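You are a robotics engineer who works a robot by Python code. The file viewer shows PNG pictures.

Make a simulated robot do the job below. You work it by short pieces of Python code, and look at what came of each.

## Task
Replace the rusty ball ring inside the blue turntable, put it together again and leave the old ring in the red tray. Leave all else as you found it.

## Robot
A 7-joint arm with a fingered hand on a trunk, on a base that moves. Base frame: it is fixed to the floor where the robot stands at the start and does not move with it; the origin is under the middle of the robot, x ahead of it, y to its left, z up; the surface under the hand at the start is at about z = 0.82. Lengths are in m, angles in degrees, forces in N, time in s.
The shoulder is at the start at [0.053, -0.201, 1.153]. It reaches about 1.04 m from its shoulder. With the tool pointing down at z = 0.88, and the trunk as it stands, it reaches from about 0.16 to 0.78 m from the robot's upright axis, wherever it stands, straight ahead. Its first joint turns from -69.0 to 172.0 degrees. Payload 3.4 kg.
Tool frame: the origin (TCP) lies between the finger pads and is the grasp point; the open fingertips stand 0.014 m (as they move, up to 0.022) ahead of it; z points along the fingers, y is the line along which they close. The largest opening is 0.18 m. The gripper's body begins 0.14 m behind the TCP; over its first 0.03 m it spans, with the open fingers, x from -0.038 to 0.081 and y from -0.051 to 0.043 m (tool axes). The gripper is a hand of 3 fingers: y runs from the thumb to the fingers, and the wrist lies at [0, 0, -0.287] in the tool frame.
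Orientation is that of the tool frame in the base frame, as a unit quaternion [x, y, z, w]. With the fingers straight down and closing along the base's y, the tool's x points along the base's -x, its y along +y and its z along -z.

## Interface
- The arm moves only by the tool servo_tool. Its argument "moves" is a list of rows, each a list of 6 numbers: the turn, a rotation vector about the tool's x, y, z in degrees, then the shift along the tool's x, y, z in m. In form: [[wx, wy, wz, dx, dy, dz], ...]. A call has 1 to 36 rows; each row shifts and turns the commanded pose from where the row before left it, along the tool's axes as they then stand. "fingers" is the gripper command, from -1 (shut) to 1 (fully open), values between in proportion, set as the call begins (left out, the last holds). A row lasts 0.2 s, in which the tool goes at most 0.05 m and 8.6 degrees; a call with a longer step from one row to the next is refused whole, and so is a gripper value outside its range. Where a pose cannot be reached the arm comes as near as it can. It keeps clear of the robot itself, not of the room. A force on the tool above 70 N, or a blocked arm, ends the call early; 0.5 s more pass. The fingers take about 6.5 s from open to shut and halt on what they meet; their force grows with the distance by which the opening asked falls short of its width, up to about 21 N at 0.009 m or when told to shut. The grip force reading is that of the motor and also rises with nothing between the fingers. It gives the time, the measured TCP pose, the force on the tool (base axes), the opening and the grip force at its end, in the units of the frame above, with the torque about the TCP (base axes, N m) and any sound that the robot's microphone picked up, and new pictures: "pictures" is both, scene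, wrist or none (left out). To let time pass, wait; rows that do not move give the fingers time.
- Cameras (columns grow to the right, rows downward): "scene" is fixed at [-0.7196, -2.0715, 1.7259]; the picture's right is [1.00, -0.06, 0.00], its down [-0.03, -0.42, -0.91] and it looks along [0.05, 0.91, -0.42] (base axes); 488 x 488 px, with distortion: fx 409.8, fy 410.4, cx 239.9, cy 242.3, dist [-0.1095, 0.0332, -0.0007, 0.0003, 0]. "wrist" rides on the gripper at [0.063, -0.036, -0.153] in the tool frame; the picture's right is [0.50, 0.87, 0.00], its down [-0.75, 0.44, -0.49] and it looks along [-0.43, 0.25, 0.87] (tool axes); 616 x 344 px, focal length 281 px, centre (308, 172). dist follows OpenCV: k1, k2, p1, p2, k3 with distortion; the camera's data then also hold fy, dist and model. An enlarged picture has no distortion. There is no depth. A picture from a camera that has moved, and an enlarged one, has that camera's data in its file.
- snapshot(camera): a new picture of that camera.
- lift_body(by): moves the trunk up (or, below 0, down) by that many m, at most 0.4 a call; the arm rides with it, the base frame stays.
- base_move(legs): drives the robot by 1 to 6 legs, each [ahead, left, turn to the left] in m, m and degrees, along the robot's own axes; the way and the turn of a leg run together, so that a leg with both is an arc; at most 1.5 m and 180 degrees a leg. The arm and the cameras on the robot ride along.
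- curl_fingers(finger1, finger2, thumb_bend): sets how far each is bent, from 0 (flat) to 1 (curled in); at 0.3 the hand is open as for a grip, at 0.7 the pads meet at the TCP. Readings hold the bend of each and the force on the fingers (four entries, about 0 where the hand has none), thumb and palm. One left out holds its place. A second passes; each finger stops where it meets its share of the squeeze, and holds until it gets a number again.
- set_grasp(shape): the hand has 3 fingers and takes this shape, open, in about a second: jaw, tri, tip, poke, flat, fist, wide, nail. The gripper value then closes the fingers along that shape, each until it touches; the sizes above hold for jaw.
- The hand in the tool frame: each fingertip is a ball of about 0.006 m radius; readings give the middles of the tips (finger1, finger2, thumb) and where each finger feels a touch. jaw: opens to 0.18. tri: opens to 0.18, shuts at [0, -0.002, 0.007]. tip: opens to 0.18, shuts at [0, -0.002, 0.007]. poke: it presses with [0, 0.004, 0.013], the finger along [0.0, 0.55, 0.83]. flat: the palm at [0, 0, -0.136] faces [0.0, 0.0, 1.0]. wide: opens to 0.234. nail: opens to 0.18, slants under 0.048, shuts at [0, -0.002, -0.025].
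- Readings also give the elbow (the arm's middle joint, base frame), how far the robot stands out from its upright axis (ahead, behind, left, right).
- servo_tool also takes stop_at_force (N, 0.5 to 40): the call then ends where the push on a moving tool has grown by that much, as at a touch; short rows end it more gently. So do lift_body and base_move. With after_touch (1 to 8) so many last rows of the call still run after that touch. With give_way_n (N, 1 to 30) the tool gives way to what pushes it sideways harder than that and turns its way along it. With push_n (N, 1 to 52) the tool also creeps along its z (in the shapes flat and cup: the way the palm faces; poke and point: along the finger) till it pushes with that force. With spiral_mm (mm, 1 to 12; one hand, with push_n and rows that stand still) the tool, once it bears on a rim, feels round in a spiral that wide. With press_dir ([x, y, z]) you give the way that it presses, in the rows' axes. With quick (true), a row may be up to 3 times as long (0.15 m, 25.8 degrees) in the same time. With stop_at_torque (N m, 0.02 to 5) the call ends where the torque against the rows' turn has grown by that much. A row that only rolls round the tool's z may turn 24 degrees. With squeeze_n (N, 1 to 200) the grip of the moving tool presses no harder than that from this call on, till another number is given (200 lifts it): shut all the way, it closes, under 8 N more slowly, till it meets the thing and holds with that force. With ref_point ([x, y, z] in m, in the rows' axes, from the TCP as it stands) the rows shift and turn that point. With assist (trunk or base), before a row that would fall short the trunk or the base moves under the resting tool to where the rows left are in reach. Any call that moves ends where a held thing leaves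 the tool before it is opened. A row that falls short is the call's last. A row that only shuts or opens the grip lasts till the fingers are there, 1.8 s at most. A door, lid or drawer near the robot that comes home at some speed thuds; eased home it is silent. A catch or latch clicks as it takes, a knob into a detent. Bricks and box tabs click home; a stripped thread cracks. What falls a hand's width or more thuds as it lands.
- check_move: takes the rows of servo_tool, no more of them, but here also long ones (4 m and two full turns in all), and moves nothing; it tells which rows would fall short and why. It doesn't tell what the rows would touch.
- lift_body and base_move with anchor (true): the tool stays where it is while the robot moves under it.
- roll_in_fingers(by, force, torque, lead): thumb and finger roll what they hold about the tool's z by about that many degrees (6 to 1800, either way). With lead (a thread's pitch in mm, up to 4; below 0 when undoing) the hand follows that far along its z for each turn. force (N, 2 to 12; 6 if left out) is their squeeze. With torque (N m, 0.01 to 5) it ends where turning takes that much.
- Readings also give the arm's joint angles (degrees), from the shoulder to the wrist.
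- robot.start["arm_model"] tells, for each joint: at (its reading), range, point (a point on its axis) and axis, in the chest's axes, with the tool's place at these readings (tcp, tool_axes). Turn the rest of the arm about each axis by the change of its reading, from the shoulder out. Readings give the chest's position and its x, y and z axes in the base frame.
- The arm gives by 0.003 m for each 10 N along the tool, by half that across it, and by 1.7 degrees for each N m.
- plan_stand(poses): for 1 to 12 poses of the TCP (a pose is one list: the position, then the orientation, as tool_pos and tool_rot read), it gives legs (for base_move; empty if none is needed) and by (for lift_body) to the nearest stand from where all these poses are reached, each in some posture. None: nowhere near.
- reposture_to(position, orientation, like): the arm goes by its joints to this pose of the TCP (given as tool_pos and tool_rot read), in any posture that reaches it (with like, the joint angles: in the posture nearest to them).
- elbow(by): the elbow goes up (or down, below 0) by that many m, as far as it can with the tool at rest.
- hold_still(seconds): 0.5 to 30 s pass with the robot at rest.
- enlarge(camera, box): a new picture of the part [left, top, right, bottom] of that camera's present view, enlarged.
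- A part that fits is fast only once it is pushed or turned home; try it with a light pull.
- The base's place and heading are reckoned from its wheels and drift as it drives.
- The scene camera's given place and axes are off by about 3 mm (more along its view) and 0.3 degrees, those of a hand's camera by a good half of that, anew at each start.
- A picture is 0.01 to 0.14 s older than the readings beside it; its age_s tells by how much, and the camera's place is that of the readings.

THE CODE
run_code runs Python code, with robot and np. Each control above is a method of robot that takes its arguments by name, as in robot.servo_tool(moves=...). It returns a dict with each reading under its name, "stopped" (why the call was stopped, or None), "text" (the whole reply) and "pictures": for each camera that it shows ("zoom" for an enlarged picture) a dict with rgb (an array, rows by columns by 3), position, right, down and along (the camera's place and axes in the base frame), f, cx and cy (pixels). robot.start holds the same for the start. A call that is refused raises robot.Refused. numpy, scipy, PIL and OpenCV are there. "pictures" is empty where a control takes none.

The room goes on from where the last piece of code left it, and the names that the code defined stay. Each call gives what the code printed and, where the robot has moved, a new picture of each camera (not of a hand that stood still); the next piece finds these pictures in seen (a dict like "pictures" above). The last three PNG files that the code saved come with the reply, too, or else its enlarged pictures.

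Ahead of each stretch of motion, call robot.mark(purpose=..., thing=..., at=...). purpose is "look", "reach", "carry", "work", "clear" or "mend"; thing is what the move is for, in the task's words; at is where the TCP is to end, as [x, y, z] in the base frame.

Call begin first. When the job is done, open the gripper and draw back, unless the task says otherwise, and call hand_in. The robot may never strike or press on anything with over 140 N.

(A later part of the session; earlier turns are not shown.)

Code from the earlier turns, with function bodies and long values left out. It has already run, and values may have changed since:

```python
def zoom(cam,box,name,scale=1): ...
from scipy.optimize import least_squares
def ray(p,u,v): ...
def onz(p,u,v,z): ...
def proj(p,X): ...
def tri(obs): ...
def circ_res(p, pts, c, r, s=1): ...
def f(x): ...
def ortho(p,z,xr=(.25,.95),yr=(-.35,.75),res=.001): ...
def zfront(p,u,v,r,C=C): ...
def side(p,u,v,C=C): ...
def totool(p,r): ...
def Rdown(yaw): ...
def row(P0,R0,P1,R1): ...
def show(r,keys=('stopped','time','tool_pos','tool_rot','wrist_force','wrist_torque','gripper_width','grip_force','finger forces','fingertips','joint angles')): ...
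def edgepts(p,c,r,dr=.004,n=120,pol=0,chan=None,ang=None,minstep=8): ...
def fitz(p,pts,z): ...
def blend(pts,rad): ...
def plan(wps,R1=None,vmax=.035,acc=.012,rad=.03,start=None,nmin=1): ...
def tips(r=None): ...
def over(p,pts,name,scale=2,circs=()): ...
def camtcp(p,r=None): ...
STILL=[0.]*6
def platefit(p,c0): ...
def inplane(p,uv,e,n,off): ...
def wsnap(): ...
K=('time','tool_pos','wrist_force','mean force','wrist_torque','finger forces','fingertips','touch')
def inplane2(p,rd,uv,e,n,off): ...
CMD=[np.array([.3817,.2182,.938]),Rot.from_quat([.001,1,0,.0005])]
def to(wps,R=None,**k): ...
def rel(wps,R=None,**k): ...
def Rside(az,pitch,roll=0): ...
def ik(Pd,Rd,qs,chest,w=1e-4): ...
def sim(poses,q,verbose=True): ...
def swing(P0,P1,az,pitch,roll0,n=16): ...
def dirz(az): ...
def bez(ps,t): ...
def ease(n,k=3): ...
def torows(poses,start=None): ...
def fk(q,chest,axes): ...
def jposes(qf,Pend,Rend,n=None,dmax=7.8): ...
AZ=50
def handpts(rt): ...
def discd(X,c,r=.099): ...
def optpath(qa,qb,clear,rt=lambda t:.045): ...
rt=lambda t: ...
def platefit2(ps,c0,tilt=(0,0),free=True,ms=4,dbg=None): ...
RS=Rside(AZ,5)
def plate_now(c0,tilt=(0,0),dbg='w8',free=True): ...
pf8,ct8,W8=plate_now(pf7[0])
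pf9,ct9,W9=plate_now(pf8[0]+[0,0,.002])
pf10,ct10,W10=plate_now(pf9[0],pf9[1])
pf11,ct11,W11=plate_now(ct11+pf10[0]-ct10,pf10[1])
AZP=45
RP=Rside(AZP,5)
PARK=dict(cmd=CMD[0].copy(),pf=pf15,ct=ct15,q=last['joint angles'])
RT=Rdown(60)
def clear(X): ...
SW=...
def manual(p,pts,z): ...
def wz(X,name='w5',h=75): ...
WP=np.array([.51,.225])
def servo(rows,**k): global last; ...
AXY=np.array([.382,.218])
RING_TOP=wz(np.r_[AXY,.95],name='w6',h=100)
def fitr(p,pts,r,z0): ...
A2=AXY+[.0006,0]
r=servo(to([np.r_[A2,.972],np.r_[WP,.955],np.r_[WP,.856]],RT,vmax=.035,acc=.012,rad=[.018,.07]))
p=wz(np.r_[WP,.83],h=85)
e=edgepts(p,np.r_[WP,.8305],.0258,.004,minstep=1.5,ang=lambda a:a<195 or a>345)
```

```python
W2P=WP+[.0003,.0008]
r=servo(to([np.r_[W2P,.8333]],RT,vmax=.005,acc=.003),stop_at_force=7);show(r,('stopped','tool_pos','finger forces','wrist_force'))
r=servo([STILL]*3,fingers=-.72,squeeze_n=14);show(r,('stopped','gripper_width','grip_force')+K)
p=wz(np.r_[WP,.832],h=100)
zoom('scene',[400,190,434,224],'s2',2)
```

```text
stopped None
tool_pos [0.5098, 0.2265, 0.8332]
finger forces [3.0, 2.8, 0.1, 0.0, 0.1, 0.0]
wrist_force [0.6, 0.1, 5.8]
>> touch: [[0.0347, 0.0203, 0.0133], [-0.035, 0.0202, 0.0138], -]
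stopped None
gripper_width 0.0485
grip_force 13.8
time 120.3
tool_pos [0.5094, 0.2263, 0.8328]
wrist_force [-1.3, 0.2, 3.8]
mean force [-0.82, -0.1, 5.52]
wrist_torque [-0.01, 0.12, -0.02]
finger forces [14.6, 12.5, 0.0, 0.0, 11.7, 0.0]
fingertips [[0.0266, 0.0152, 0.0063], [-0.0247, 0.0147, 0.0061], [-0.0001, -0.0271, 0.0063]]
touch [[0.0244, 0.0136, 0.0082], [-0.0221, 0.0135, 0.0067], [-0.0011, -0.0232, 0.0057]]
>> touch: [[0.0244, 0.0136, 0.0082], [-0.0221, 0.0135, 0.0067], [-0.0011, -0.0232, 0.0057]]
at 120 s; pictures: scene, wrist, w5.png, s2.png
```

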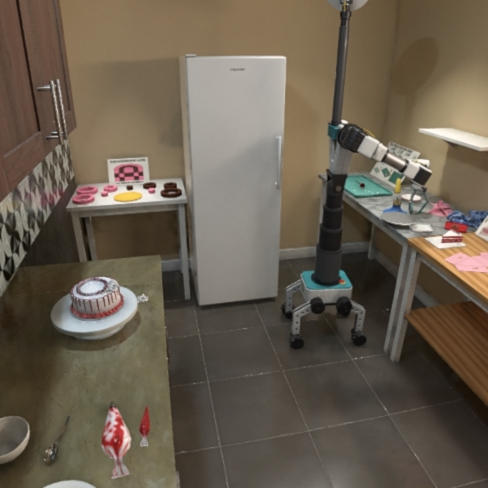

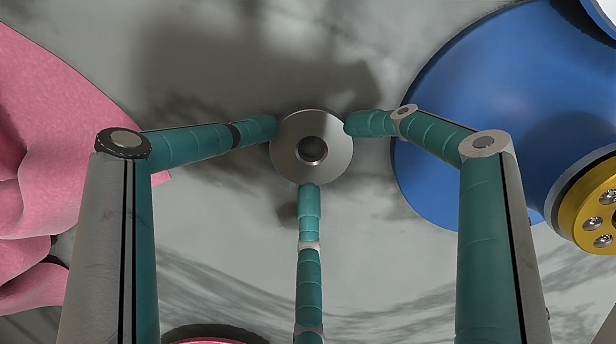

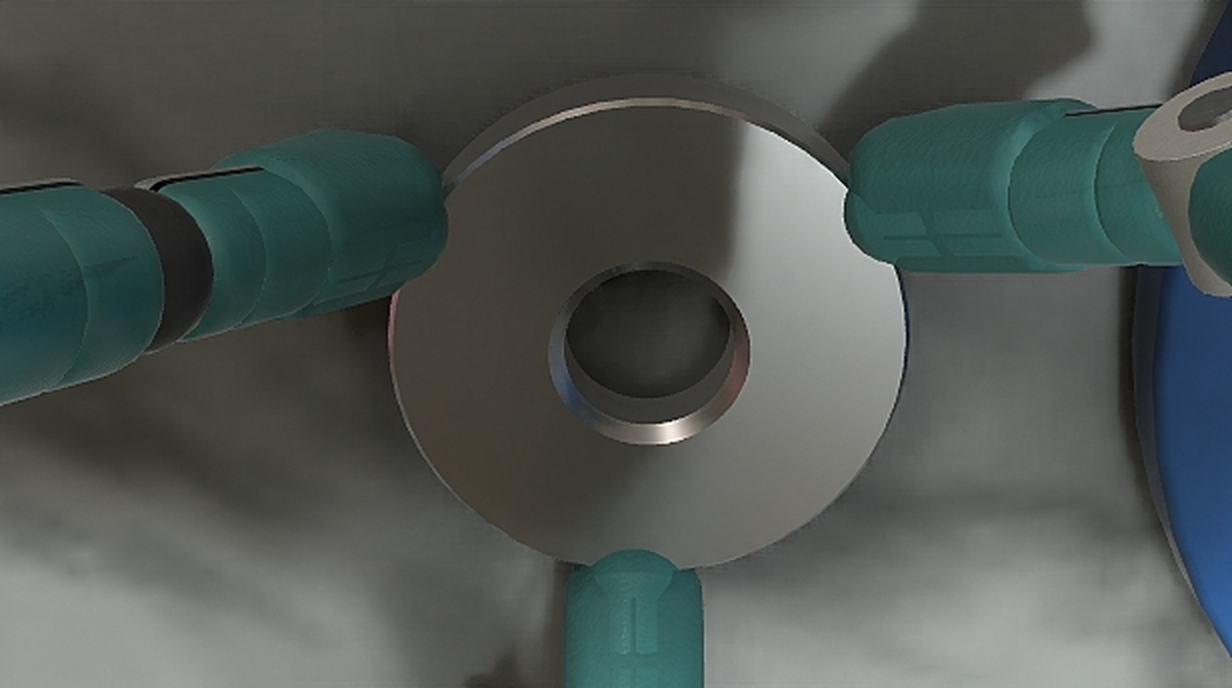

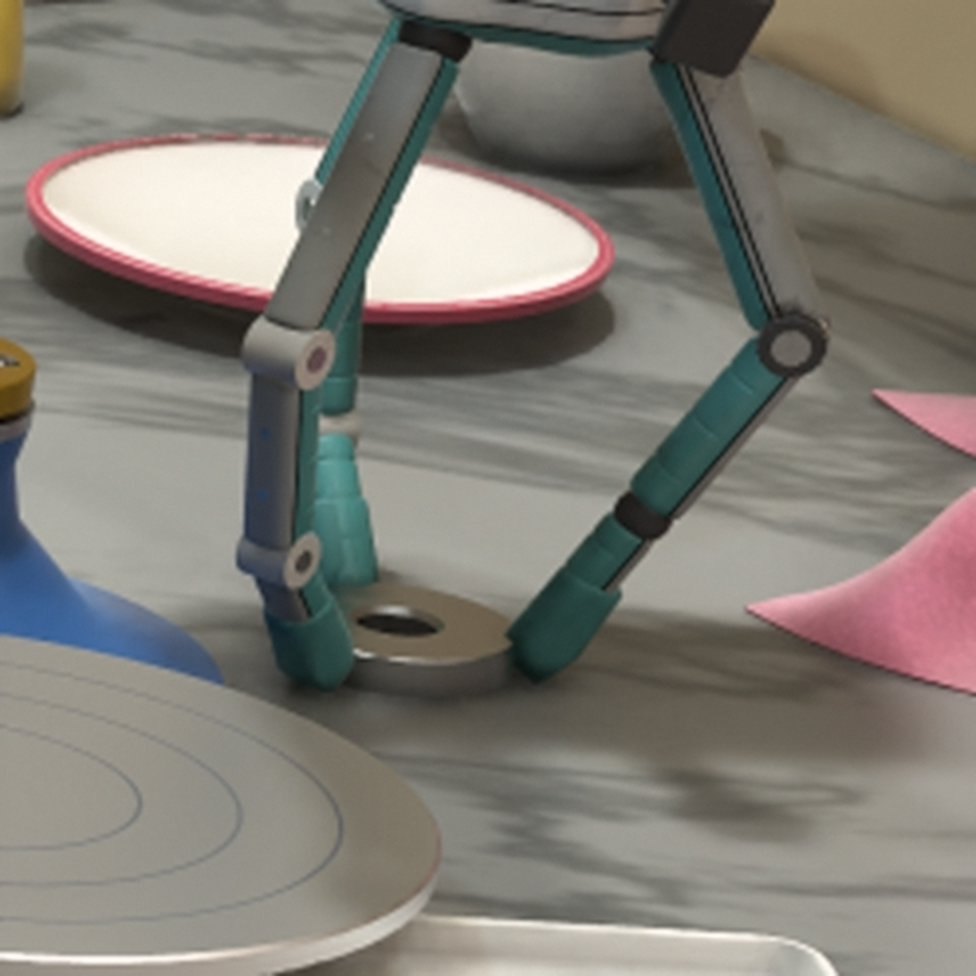

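```python
robot.mark(purpose='carry',thing='washer',at=[.382,.218,.914])
r=servo(to([np.r_[W2P,.848]],RT,vmax=.006,acc=.004));show(r,('stopped','gripper_width','finger forces','touch','fingertips'))
if not r['stopped'] and min(r['finger forces'][i] for i in(0,1,4))>6 and r['gripper_width']>.046:
    A3=AXY+[.001,0]
    r=servo(to([np.r_[W2P,.97],np.r_[A3,.974],np.r_[A3,.954]],RT,vmax=.03,acc=.008,rad=[.07,.016])+[STILL]);show(r,('stopped','gripper_width')+K)
    p=wz(np.r_[AXY,.945],h=100);print(camtcp(p))
    ps=zoom('scene',[380,180,414,214],'s2',2)
```

```text
stopped None
gripper_width 0.0484
finger forces [11.9, 10.7, 0.0, 0.1, 11.9, 0.0]
touch [[0.0237, 0.0135, 0.0066], [-0.0206, 0.0139, 0.0061], [0.0, -0.0227, 0.0063]]
fingertips [[0.0278, 0.0146, 0.0074], [-0.0247, 0.0147, 0.0061], [-0.0001, -0.0271, 0.0063]]
>> touch: [[0.0237, 0.0135, 0.0066], [-0.0206, 0.0139, 0.0061], [0.0, -0.0227, 0.0063]]
stopped None
gripper_width 0.0484
time 124.2
tool_pos [0.3828, 0.2176, 0.9534]
wrist_force [0.7, 0.0, -1.4]
mean force None
wrist_torque [-0.01, 0.02, 0.01]
finger forces [12.0, 10.8, 0.1, 0.0, 11.9, 0.0]
fingertips [[0.0265, 0.0147, 0.0069], [-0.0247, 0.0147, 0.0061], [-0.0001, -0.0271, 0.0063]]
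touch [[0.0224, 0.0129, 0.0074], [-0.0217, 0.0132, 0.006], [-0.0004, -0.0242, 0.0057]]
>> touch: [[0.0224, 0.0129, 0.0074], [-0.0217, 0.0132, 0.006], [-0.0004, -0.0242, 0.0057]]
[0.3828 0.2171 0.9531]
at 124 s; pictures: scene, wrist, w5.png, s2.png
```

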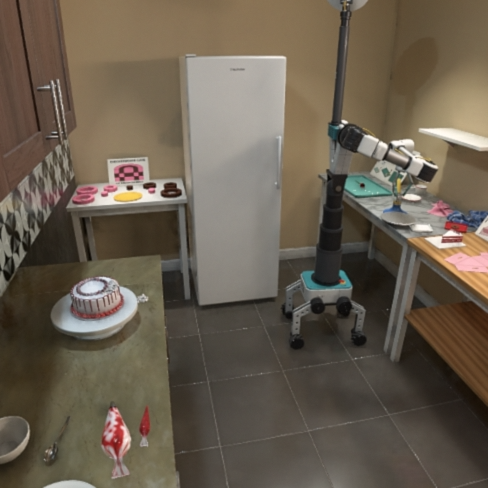

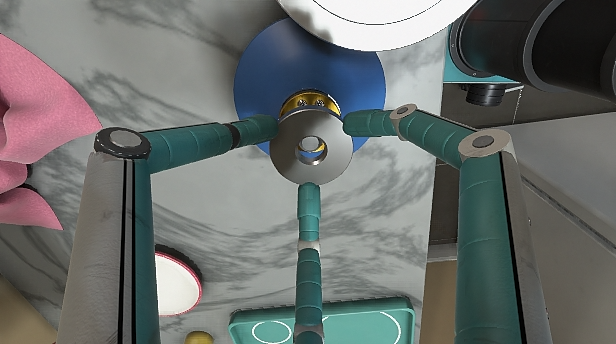

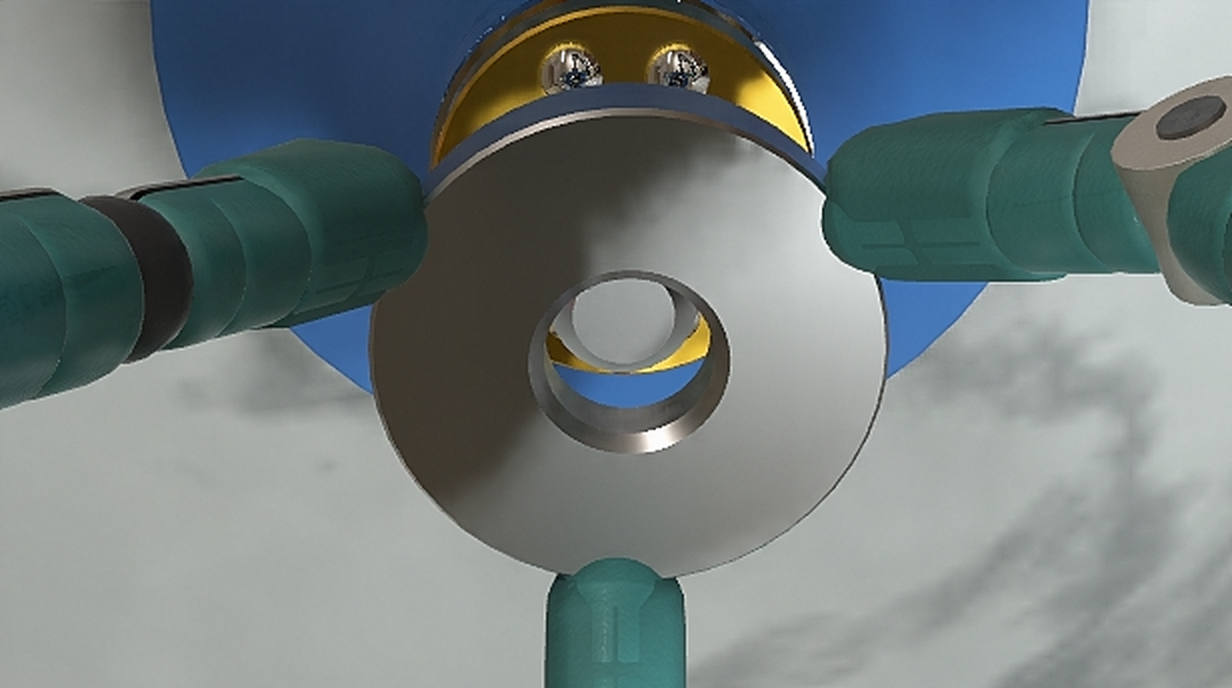

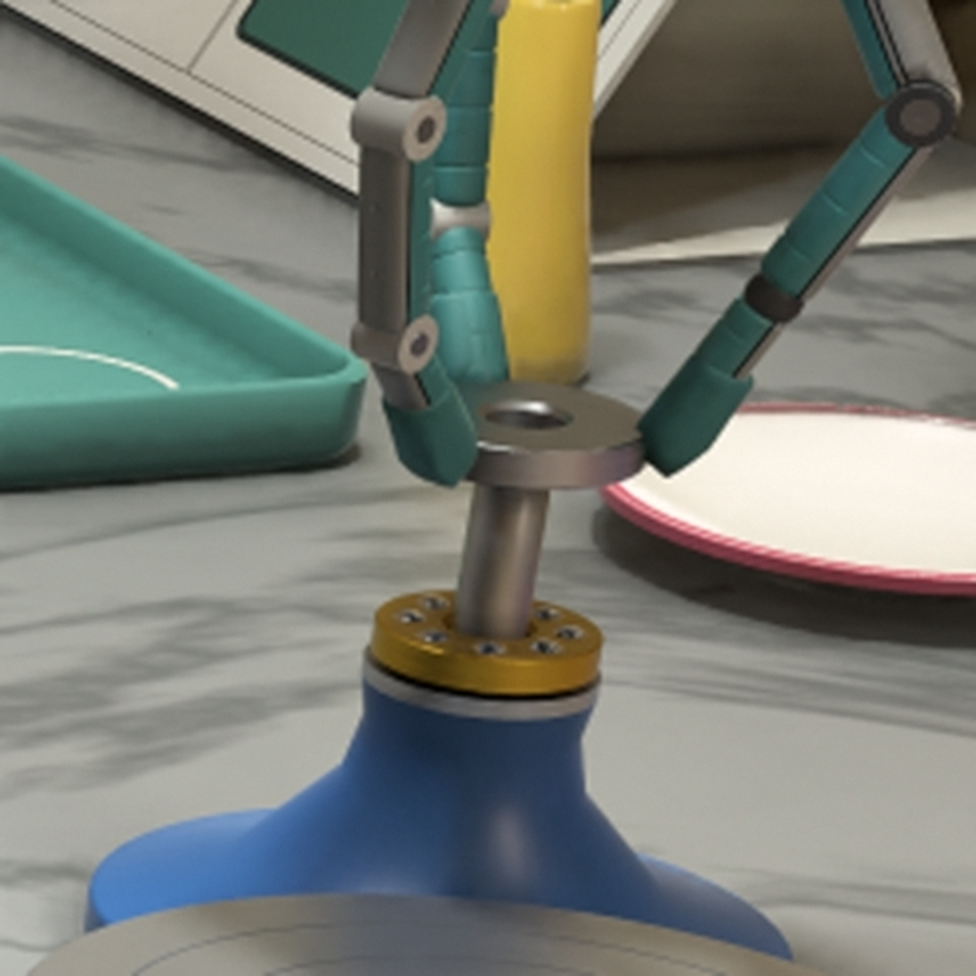

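```python
e=edgepts(p,(.381,.218,.949),.0258,.003,minstep=2,ang=lambda a:a<65 or 115<a<185 or a>355)
wc=fitr(p,e*2,.0258,.949);sc=fitr(p,[(571,315),(585,349),(623,365),(660,350),(675,315),(662,283),(584,284)],.0054,.936)
sc2=manual(p,[(571,315),(585,349),(623,365),(660,350),(675,315),(662,283),(584,284)],.936)[0]
print(wc,sc,sc2);d=sc2[:2]-wc[:2];print(d)
if np.linalg.norm(d)<.003:
    A4=A3+d
    r=servo(to([np.r_[A4,.952],np.r_[A4,.911]],RT,vmax=.0035,acc=.002,rad=.001),stop_at_force=3);show(r,('stopped','gripper_width')+K);print(CMD[0])
    p=wz(np.r_[AXY,.91],h=100);print(camtcp(p))
    ps=zoom('scene',[380,180,414,214],'s2',2)
```

```text
[0.3808 0.2182 0.9491] [0.3812 0.2163 0.9418] [0.3812 0.2188 0.0056]
[0.0004 0.0006]
stopped stopped in row 14: the force on the tool changed by as much as was asked; the commanded pose now lies on the row's line, as far along as the tool got
gripper_width 0.0481
time 127.5
tool_pos [0.3819, 0.2187, 0.9149]
wrist_force [-0.2, 0.0, 0.2]
mean force None
wrist_torque [-0.03, 0.01, -0.05]
finger forces [12.5, 10.8, 0.0, 0.1, 11.7, 0.0]
fingertips [[0.0277, 0.0143, 0.006], [-0.0248, 0.0137, 0.0054], [0.0005, -0.0286, 0.0058]]
touch [[0.0243, 0.0119, 0.0061], [-0.0211, 0.013, 0.0061], [0.0008, -0.024, 0.006]]
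>> touch: [[0.0243, 0.0119, 0.0061], [-0.0211, 0.013, 0.0061], [0.0008, -0.024, 0.006]]
[0.3834 0.2186 0.9149]
[0.383  0.2187 0.9147]
at 128 s; pictures: scene, wrist, w5.png, s2.png
```

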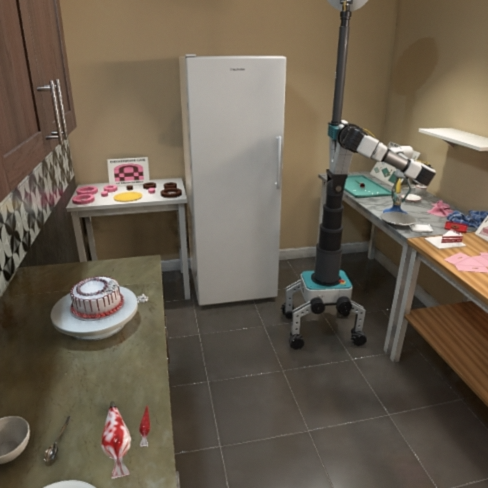

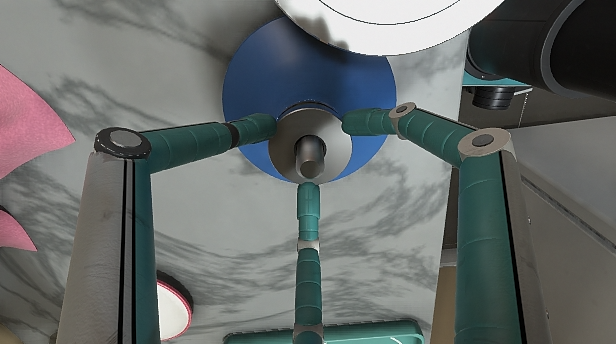

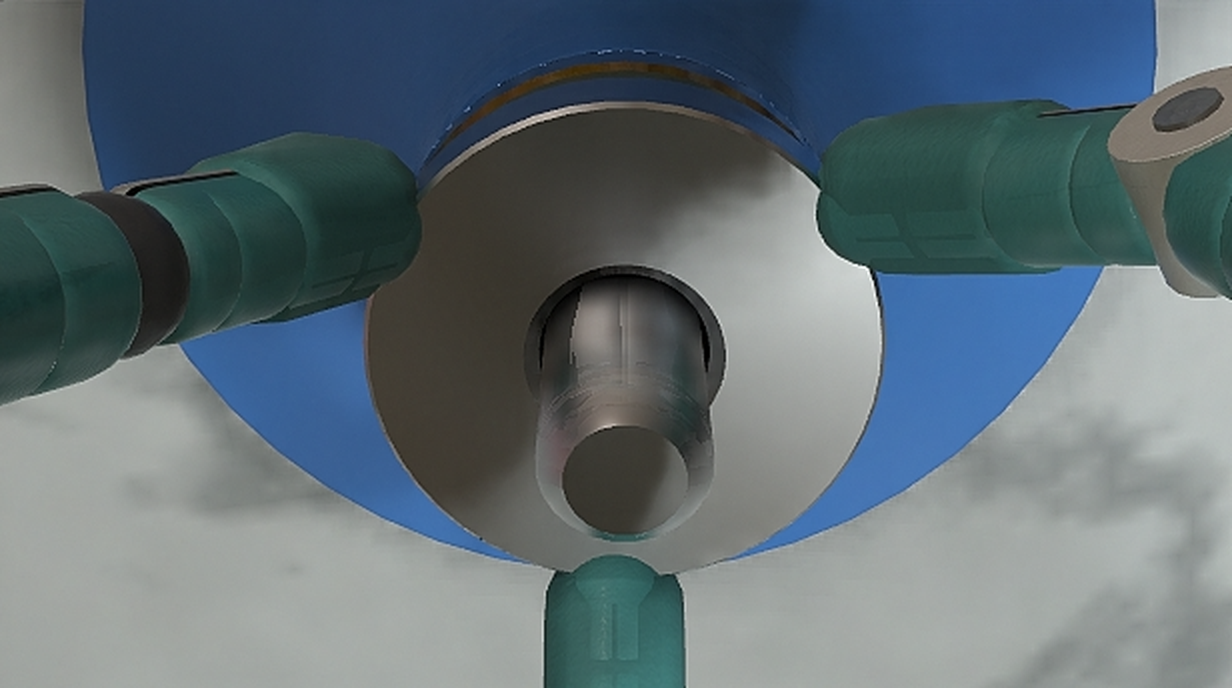

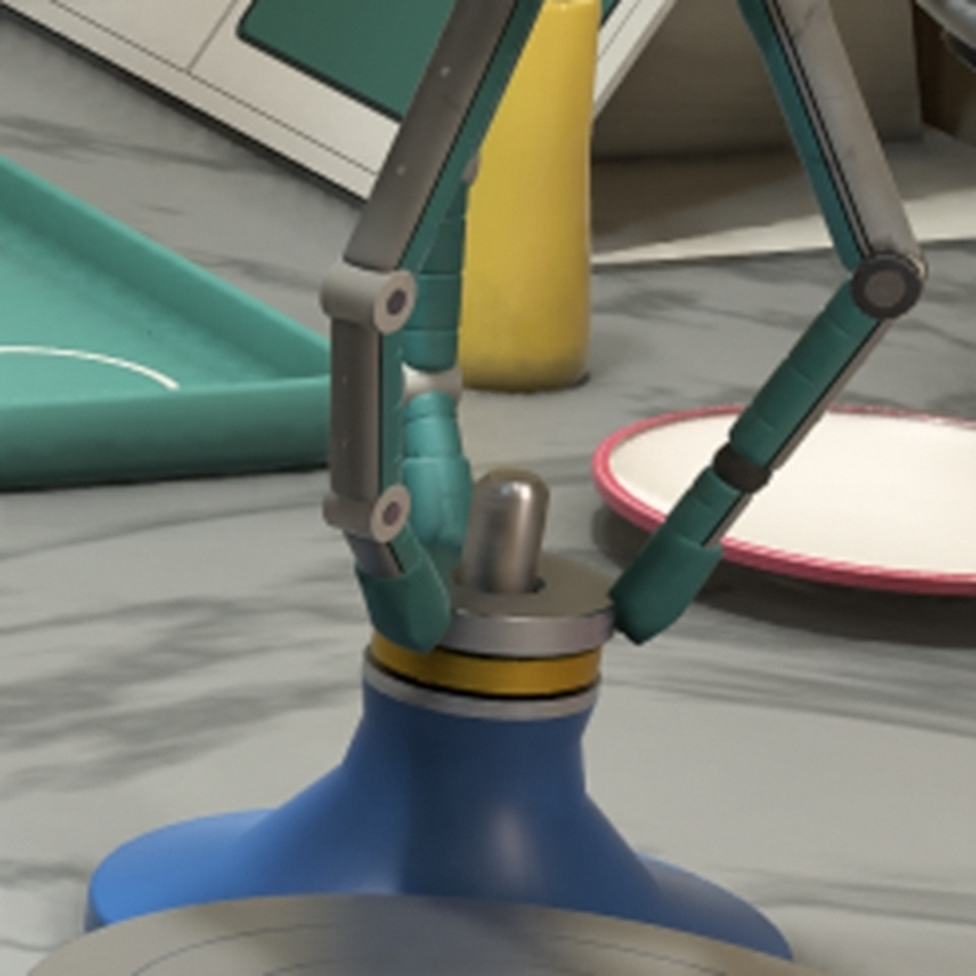

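```python
robot.mark(purpose='clear',thing='washer',at=[.382,.219,.995])
r=servo([STILL],fingers=-.38);show(r,('stopped','gripper_width','finger forces'))
Ppre2=np.array([.33,.07,.861])-.14*dirz(AZP)
up=[(np.r_[A4,z],RT) for z in(.922,.94,.965)]
poses=up+SW[::-1]+[(np.r_[Ppre2[:2],.89],RP),(np.r_[Ppre2[:2],.87],RP),(Ppre2,RP)]
rows=torows(poses);c=robot.check_move(moves=rows+torows([(np.array([.33,.07,.86]),RP),(np.array([.335,.075,1.0]),RP),(np.array([.384,.221,1.0]),RS),(np.array([.384,.221,.95]),RS)],start=(Ppre2,RP)));print(len(rows),c['text'])
if 'every row' in c['text']:
    robot.mark(purpose='reach',thing='blue turntable plate',at=[.331,.071,.86])
    r=servo(rows);show(r)
    pf20,ct20,W20=plate_now(PARK['pf'][0]+[.001,0,0]);print(pf20,ct20,CMD[0])
    wz([.382,.219,.91],h=60)
    zoom('scene',[350,170,430,250],'s2',2)
```

```text
stopped None
gripper_width 0.072
finger forces [0.0, 0.0, 0.0, 0.1, 0.1, 0.1]
26 every row is in reach
fingertips at the last pose, as now bent (base frame): [[0.416, 0.201, 0.927], [0.359, 0.248, 0.927], [0.391, 0.23, 0.991]]
stopped None
time 134.9
tool_pos [0.2301, -0.0287, 0.8609]
tool_rot [0.682, -0.281, 0.259, -0.624]
wrist_force [0.1, 0.7, 0.2]
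wrist_torque [-0.03, -0.04, 0.0]
gripper_width 0.072
grip_force 0.0
finger forces [0.1, 0.0, 0.0, 0.0, 0.0, 0.0]
fingertips [[0.0372, 0.0206, 0.0076], [-0.0371, 0.0206, 0.0065], [0.0003, -0.0433, 0.0077]]
joint angles [39.1, 73.6, -124.2, 99.9, -121.1, -67.6, -16.6]
(array([0.3288, 0.0707, 0.8554]), array([0.1127, 0.0772]), 0.096, 557) [ 0.2286 -0.0289  0.8622] [ 0.231 -0.029  0.861]
at 135 s; pictures: scene, wrist, w8.png, w5.png, s2.png
```

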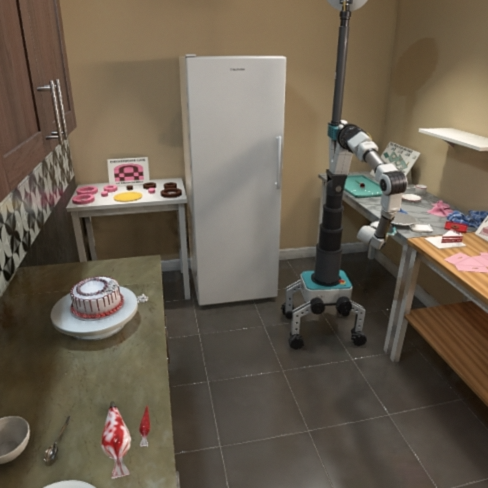

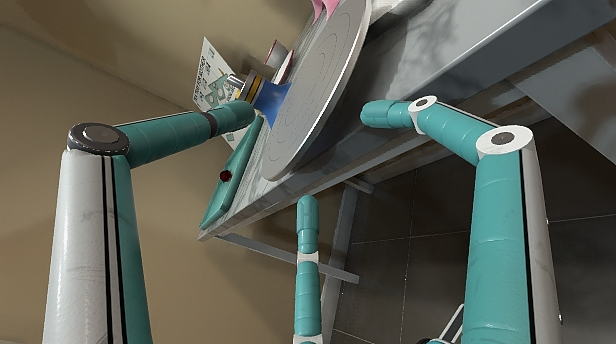

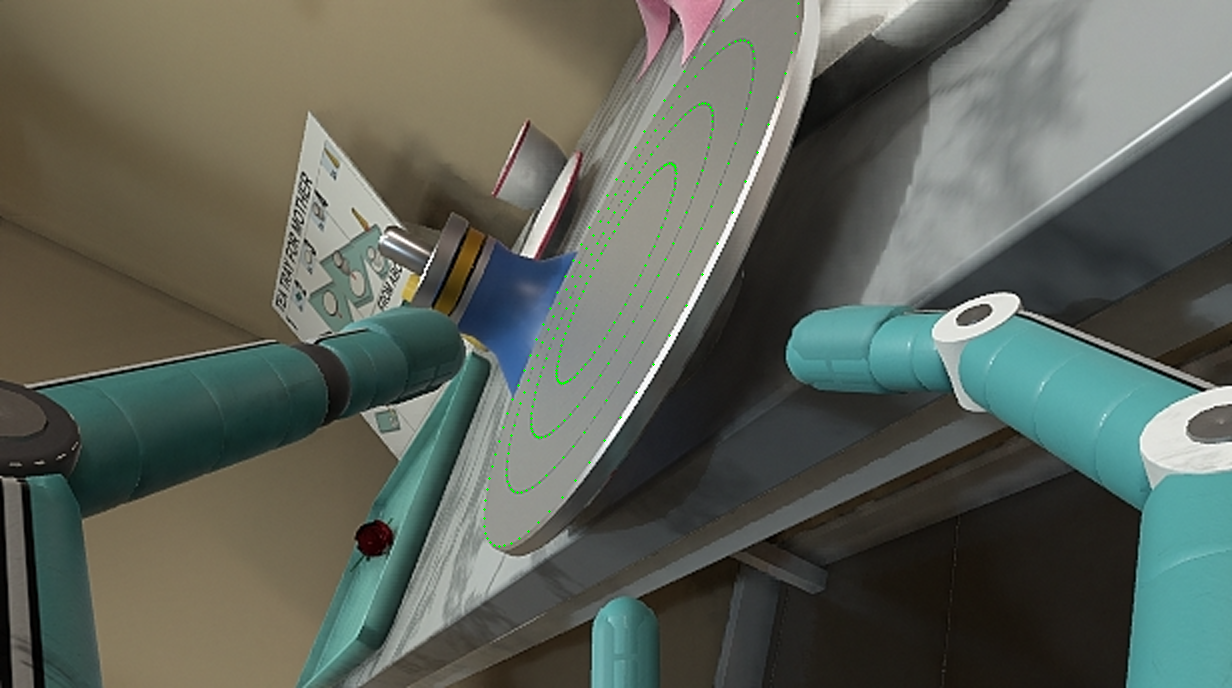

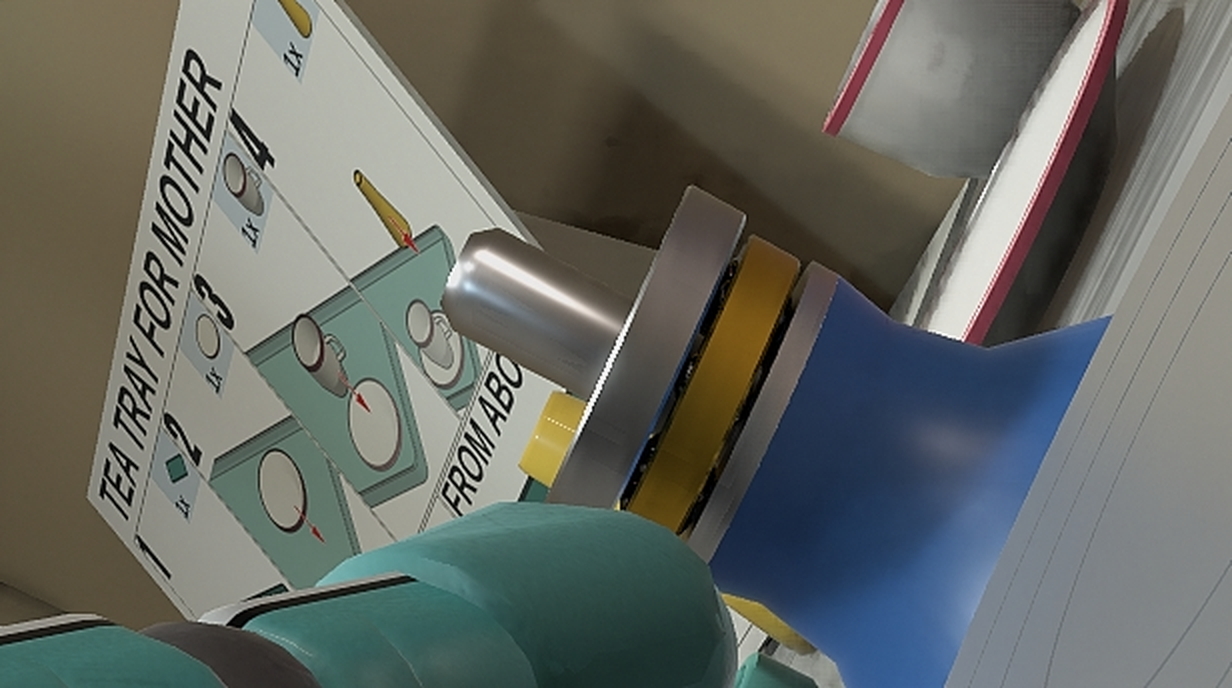

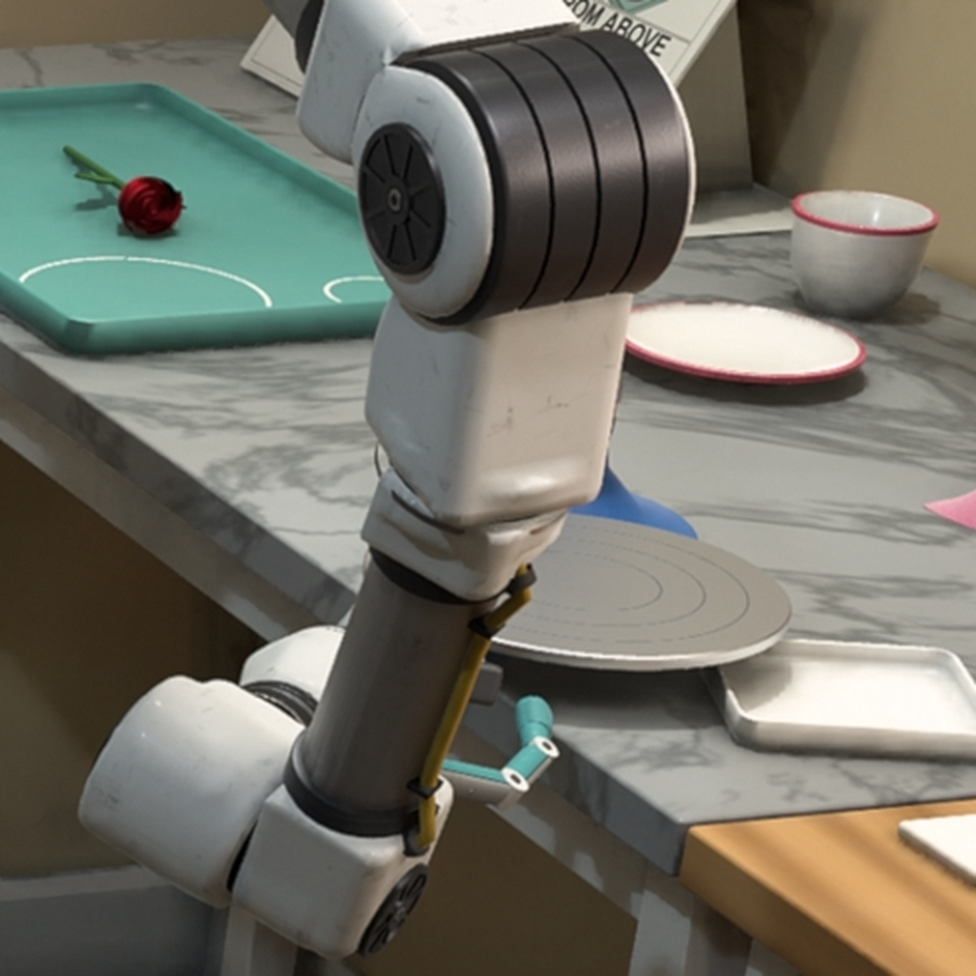

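```python
Pin2=np.array([.332,.0725,.8602])
r=servo(to([Pin2-.125*dirz(AZP),Pin2-.03*dirz(AZP)],RP,vmax=.016,acc=.006,rad=.01));show(r,('stopped','tool_pos','finger forces'))
r=servo(to([Pin2],RP,vmax=.005,acc=.005),stop_at_force=4);show(r,('stopped','tool_pos','finger forces'))
pf21,ct21,W21=plate_now(pf20[0]);print(pf21,ct21,pf21[0]-ct21)
d=pf21[0]-ct21
if not r['stopped'] and pf21[2]<.3 and -.007<d@dirz(AZP)<-.0005 and abs(d@dirz(AZP+90))<.003:
    robot.mark(purpose='carry',thing='blue turntable plate',at=[.384,.221,.953])
    r=servo(rel([(0,0,.018)],vmax=.004,acc=.002)+[STILL]);show(r,('stopped',)+K)
    w=wsnap();pf22,ct22,W22=plate_now(camtcp(w)+np.r_[d[:2],-.0105],(-.4,-.4));print(pf22,ct22,pf22[0]-ct22)
```

```text
stopped None
tool_pos [0.3093, 0.0505, 0.8596]
finger forces [0.0, 0.0, 0.0, 0.0, 0.0, 0.0]
stopped None
tool_pos [0.331, 0.0707, 0.8606]
finger forces [0.1, 0.0, 0.0, 0.0, 0.0, 0.0]
(array([0.3292, 0.0703, 0.8549]), array([0.1014, 0.1079]), 0.097, 625) [0.3303 0.0705 0.8599] [-0.0011 -0.0002 -0.005 ]
stopped None
time 141.1
tool_pos [0.3315, 0.0712, 0.8762]
wrist_force [-0.6, 0.5, -6.1]
mean force None
wrist_torque [0.05, 0.02, -0.01]
finger forces [3.8, 3.7, 0.0, 0.0, 0.0, 0.0]
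fingertips [[0.0373, 0.021, 0.007], [-0.0371, 0.0206, 0.0065], [0.0003, -0.0433, 0.0077]]
touch [[0.0374, 0.0161, 0.0076], [-0.0365, 0.0167, 0.0071], None]
>> touch: [[0.0374, 0.0161, 0.0076], [-0.0365, 0.0167, 0.0071], -]
(array([0.3295, 0.0695, 0.8658]), array([-0.8797, -0.8751]), 0.096, 634) [0.3307 0.0706 0.8772] [-0.0013 -0.0011 -0.0114]
at 141 s; pictures: scene, wrist, w8.png
```

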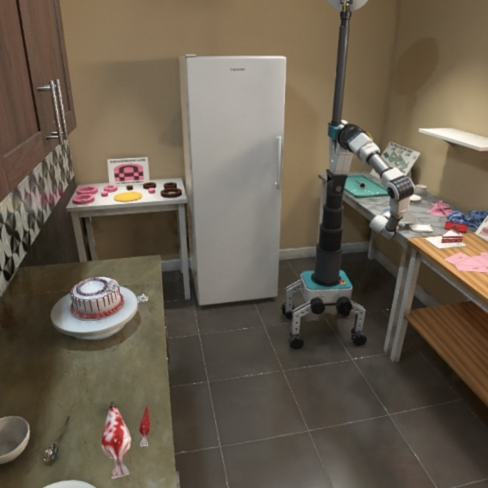

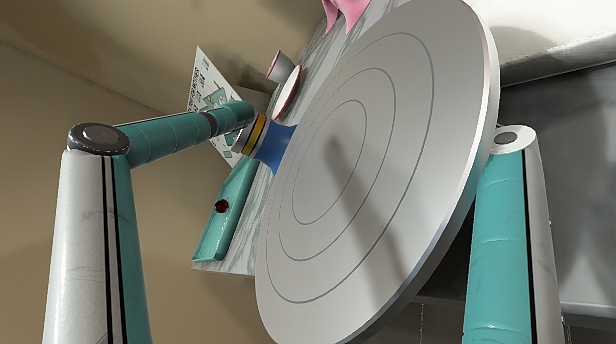

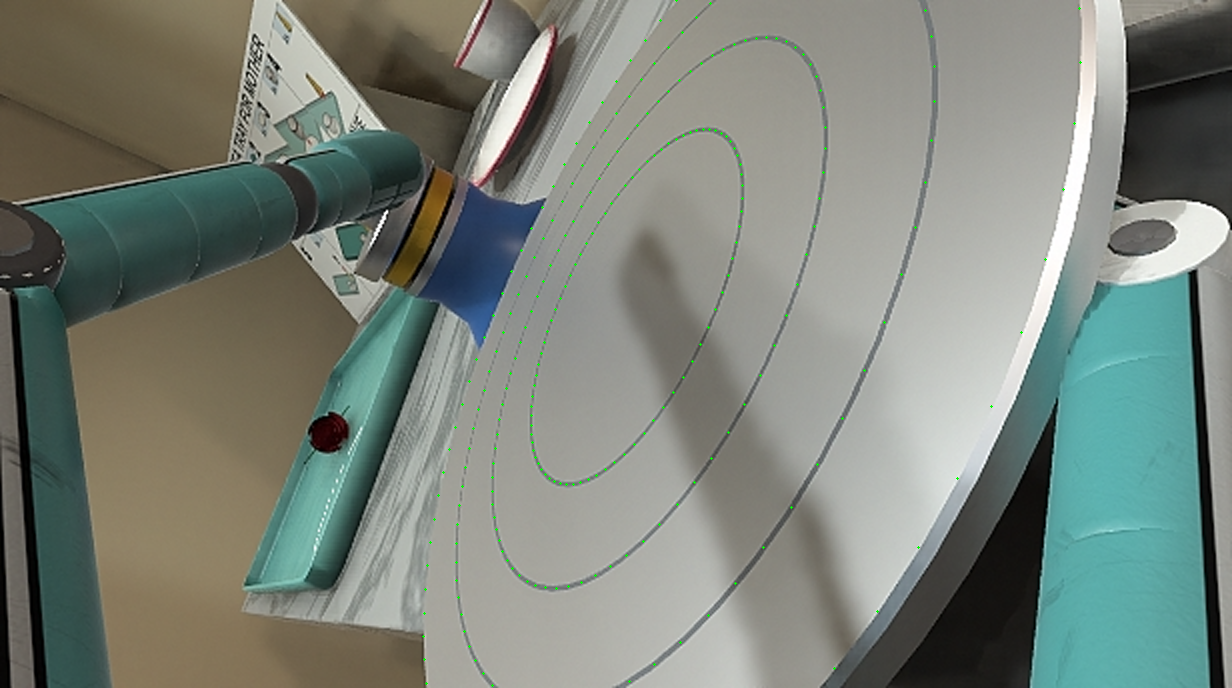

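```python
RS2=Rside(AZ,5.6);H=np.array([.3819,.2195])
r=servo(to([np.r_[CMD[0][:2],1.012],np.r_[H,1.008],np.r_[H,.989]],RS2,vmax=.02,acc=.005,rad=[.07,.018])+[STILL]);show(r,('stopped',)+K)
w=wsnap();pf23,ct23,W23=plate_now(camtcp(w)+pf22[0]-ct22,(-.45,-.45));print(pf23,ct23,pf23[0]-ct23)
def footfit(p,name=None):
    # silhouette of the foot against the table, on the blue channel
    out=[]
    o=p['position']
    for z,near in((.8205,True),(.8275,False)):
        az=np.degrees(np.arctan2(o[1]-.218,o[0]-.381))%360
        f=lambda a:(abs((a-az+180)%360-180)<55) if near else (abs((a-az+180)%360-180)>70)
        e=edgepts(p,(.381,.218,z),.074,.005,n=240,pol=-1,chan=(-1,0,1),minstep=6,ang=f)
        im=p['rgb'].astype(int);keep=[]
        for u,v in e:
            X=onz(p,u,v,z);dd=(X[:2]-[.381,.218]);dd/=np.linalg.norm(dd)
            a,b=proj(p,[X-np.r_[dd*.003,0],X+np.r_[dd*.004,0]]).astype(int)
            try:ca,cb=im[a[1],a[0]],im[b[1],b[0]]
            except IndexError:continue
            if ca[2]-ca[1]>20 and cb.max()-cb.min()<22:keep.append(X)
        out+=keep
    X=np.array(out)
    if name:over(p,X,name,2)
    s=least_squares(lambda x:np.linalg.norm(X[:,:2]-x,axis=1)-.074,[.381,.218],loss='cauchy',f_scale=.0005)
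    return s.x,np.median(np.abs(s.fun)).round(5),len(X)
for nm,w_,pf in[('8',W8,pf8),('9',W9,pf9),('10',W10,pf10),('11',W11,pf11),('now',W23,pf23)]:
    ff=footfit(w_,'w_f'+nm if nm in('9','now') else None);hub=pf[0][:2]-.035*np.radians(pf[1]-[.1,.08]);print(nm,ff,'hub',hub,'hub-foot',hub-ff[0])
```

```text
stopped None
time 145.2
tool_pos [0.3825, 0.2174, 0.986]
wrist_force [0.7, 0.7, -7.9]
mean force None
wrist_torque [-0.01, 0.0, 0.01]
finger forces [3.6, 3.7, 0.0, 0.0, 0.0, 0.1]
fingertips [[0.0373, 0.021, 0.007], [-0.0371, 0.0206, 0.0065], [0.0003, -0.0433, 0.0077]]
touch [[0.0376, 0.0165, 0.0065], [-0.0363, 0.0173, 0.007], None]
>> touch: [[0.0376, 0.0165, 0.0065], [-0.0363, 0.0173, 0.007], -]
(array([0.3797, 0.2163, 0.9764]), array([-0.4027, -0.7474]), 0.096, 637) [0.381  0.2174 0.987 ] [-0.0013 -0.0011 -0.0106]
8 (array([0.3778, 0.2167]), np.float64(0.00027), 57) hub [0.3794 0.2183] hub-foot [0.0017 0.0016]
9 (array([0.3793, 0.216 ]), np.float64(0.00028), 61) hub [0.3811 0.2173] hub-foot [0.0018 0.0013]
10 (array([0.3797, 0.2163]), np.float64(0.00015), 53) hub [0.3813 0.2183] hub-foot [0.0016 0.002 ]
11 (array([0.3799, 0.2192]), np.float64(0.00011), 43) hub [0.3843 0.2231] hub-foot [0.0044 0.0039]
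now (array([0.3787, 0.2163]), np.float64(0.00024), 53) hub [0.38   0.2168] hub-foot [0.0013 0.0005]
at 145 s; pictures: scene, wrist, w8.png, w_f9.png, w_fnow.png
```

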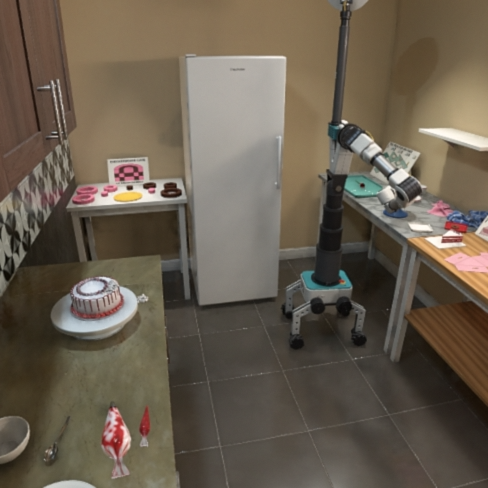

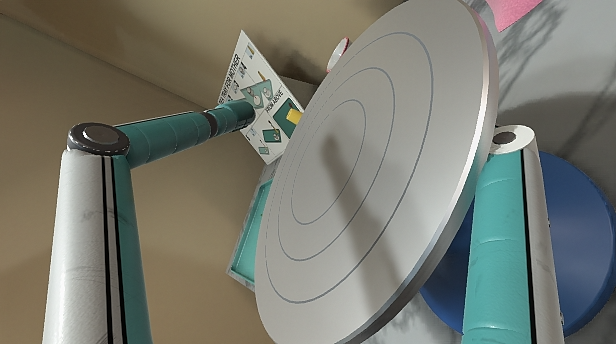

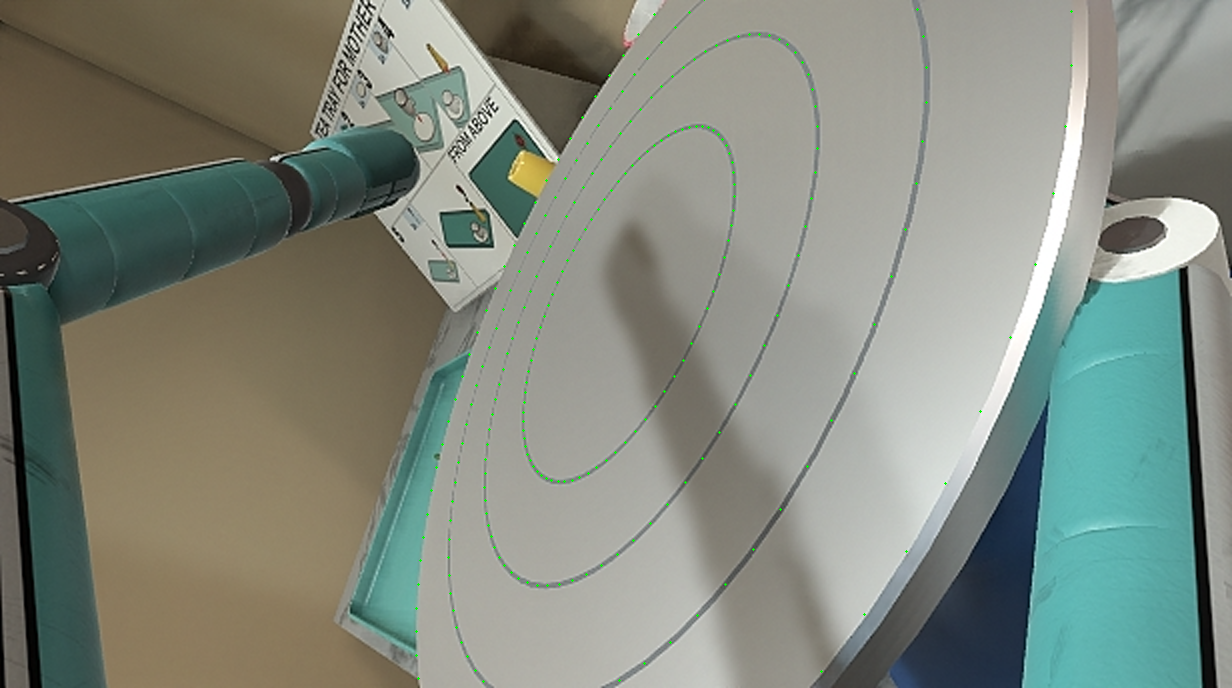

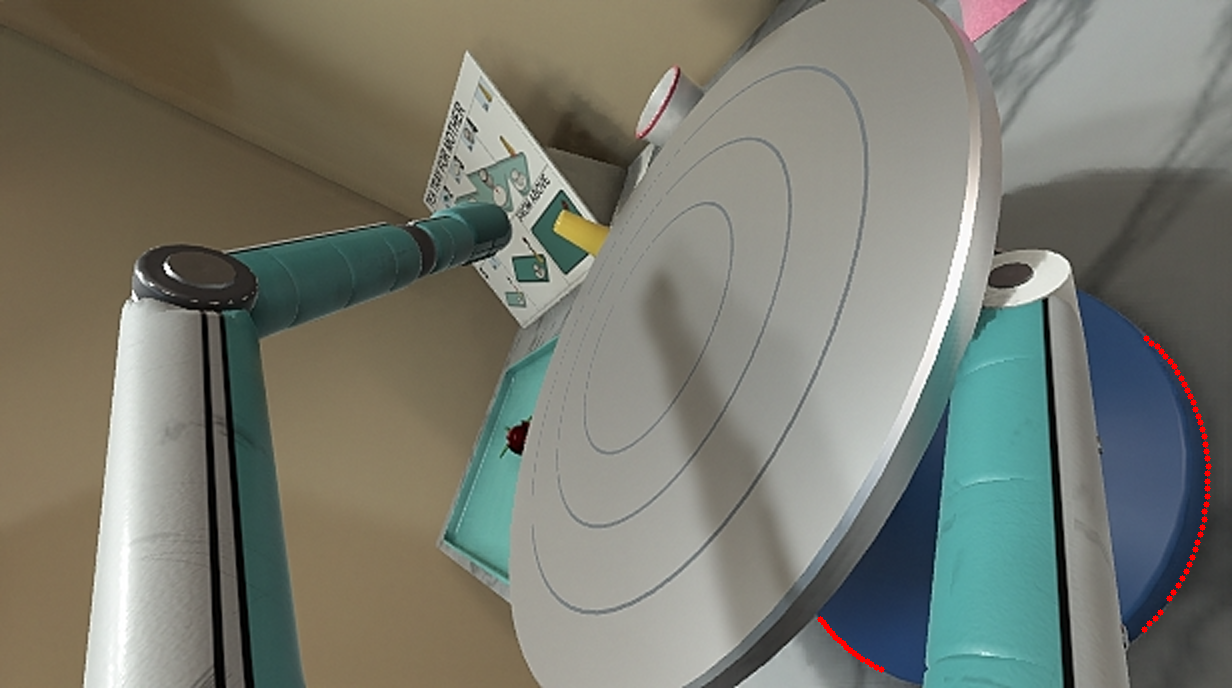

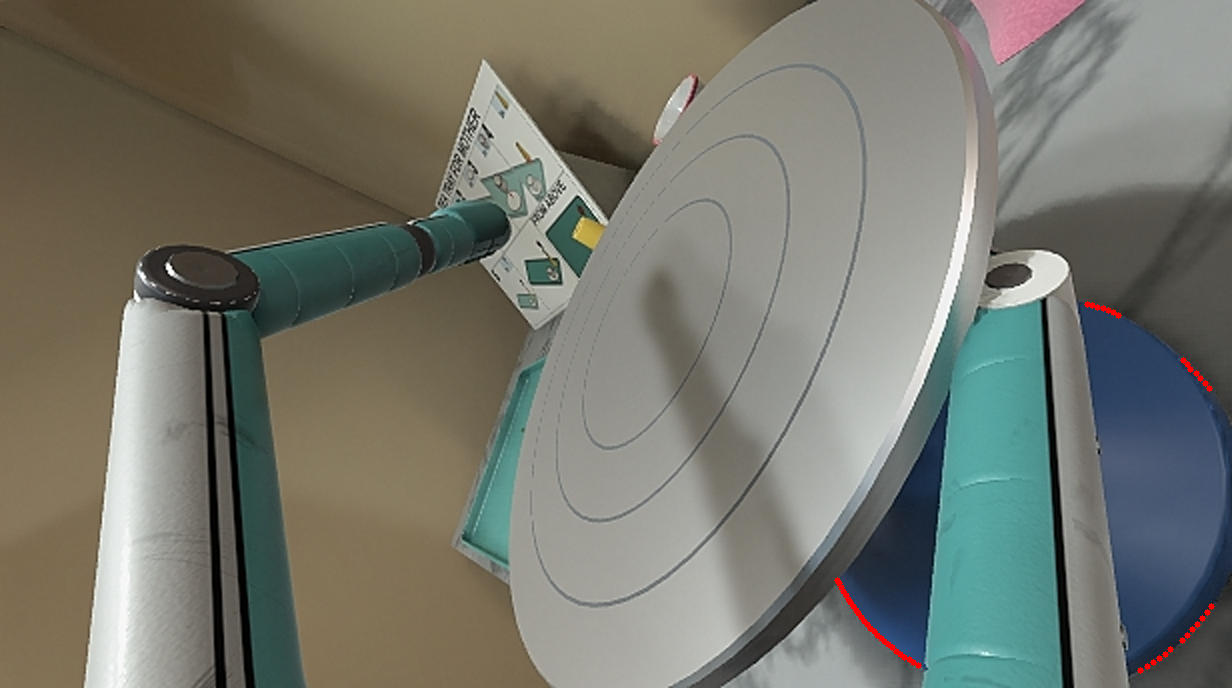

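```python
H2=H+[.0003,.0008]
r=servo(to([np.r_[H2,.987],np.r_[H2,.963]],RS2,vmax=.0025,acc=.002,rad=.001),stop_at_force=3.5);show(r,('stopped',)+K)
w=wsnap();pf24,ct24,W24=plate_now(camtcp(w)+pf23[0]-ct23,pf23[1]);print(pf24,ct24,pf24[0]-ct24)
```

```text
stopped None
time 148.0
tool_pos [0.3822, 0.2198, 0.9609]
wrist_force [0.3, 0.5, -7.2]
mean force None
wrist_torque [0.01, 0.0, -0.01]
finger forces [3.6, 3.7, 0.0, 0.0, 0.0, 0.0]
fingertips [[0.0373, 0.021, 0.007], [-0.0374, 0.022, 0.0065], [0.0003, -0.0433, 0.0077]]
touch [[0.0369, 0.0171, 0.0067], [-0.0365, 0.0171, 0.0073], None]
>> touch: [[0.0369, 0.0171, 0.0067], [-0.0365, 0.0171, 0.0073], -]
(array([0.3792, 0.2181, 0.949 ]), array([-0.2256, -0.464 ]), 0.099, 635) [0.3799 0.2193 0.9601] [-0.0007 -0.0012 -0.0111]
at 148 s; pictures: scene, wrist, w8.png
```

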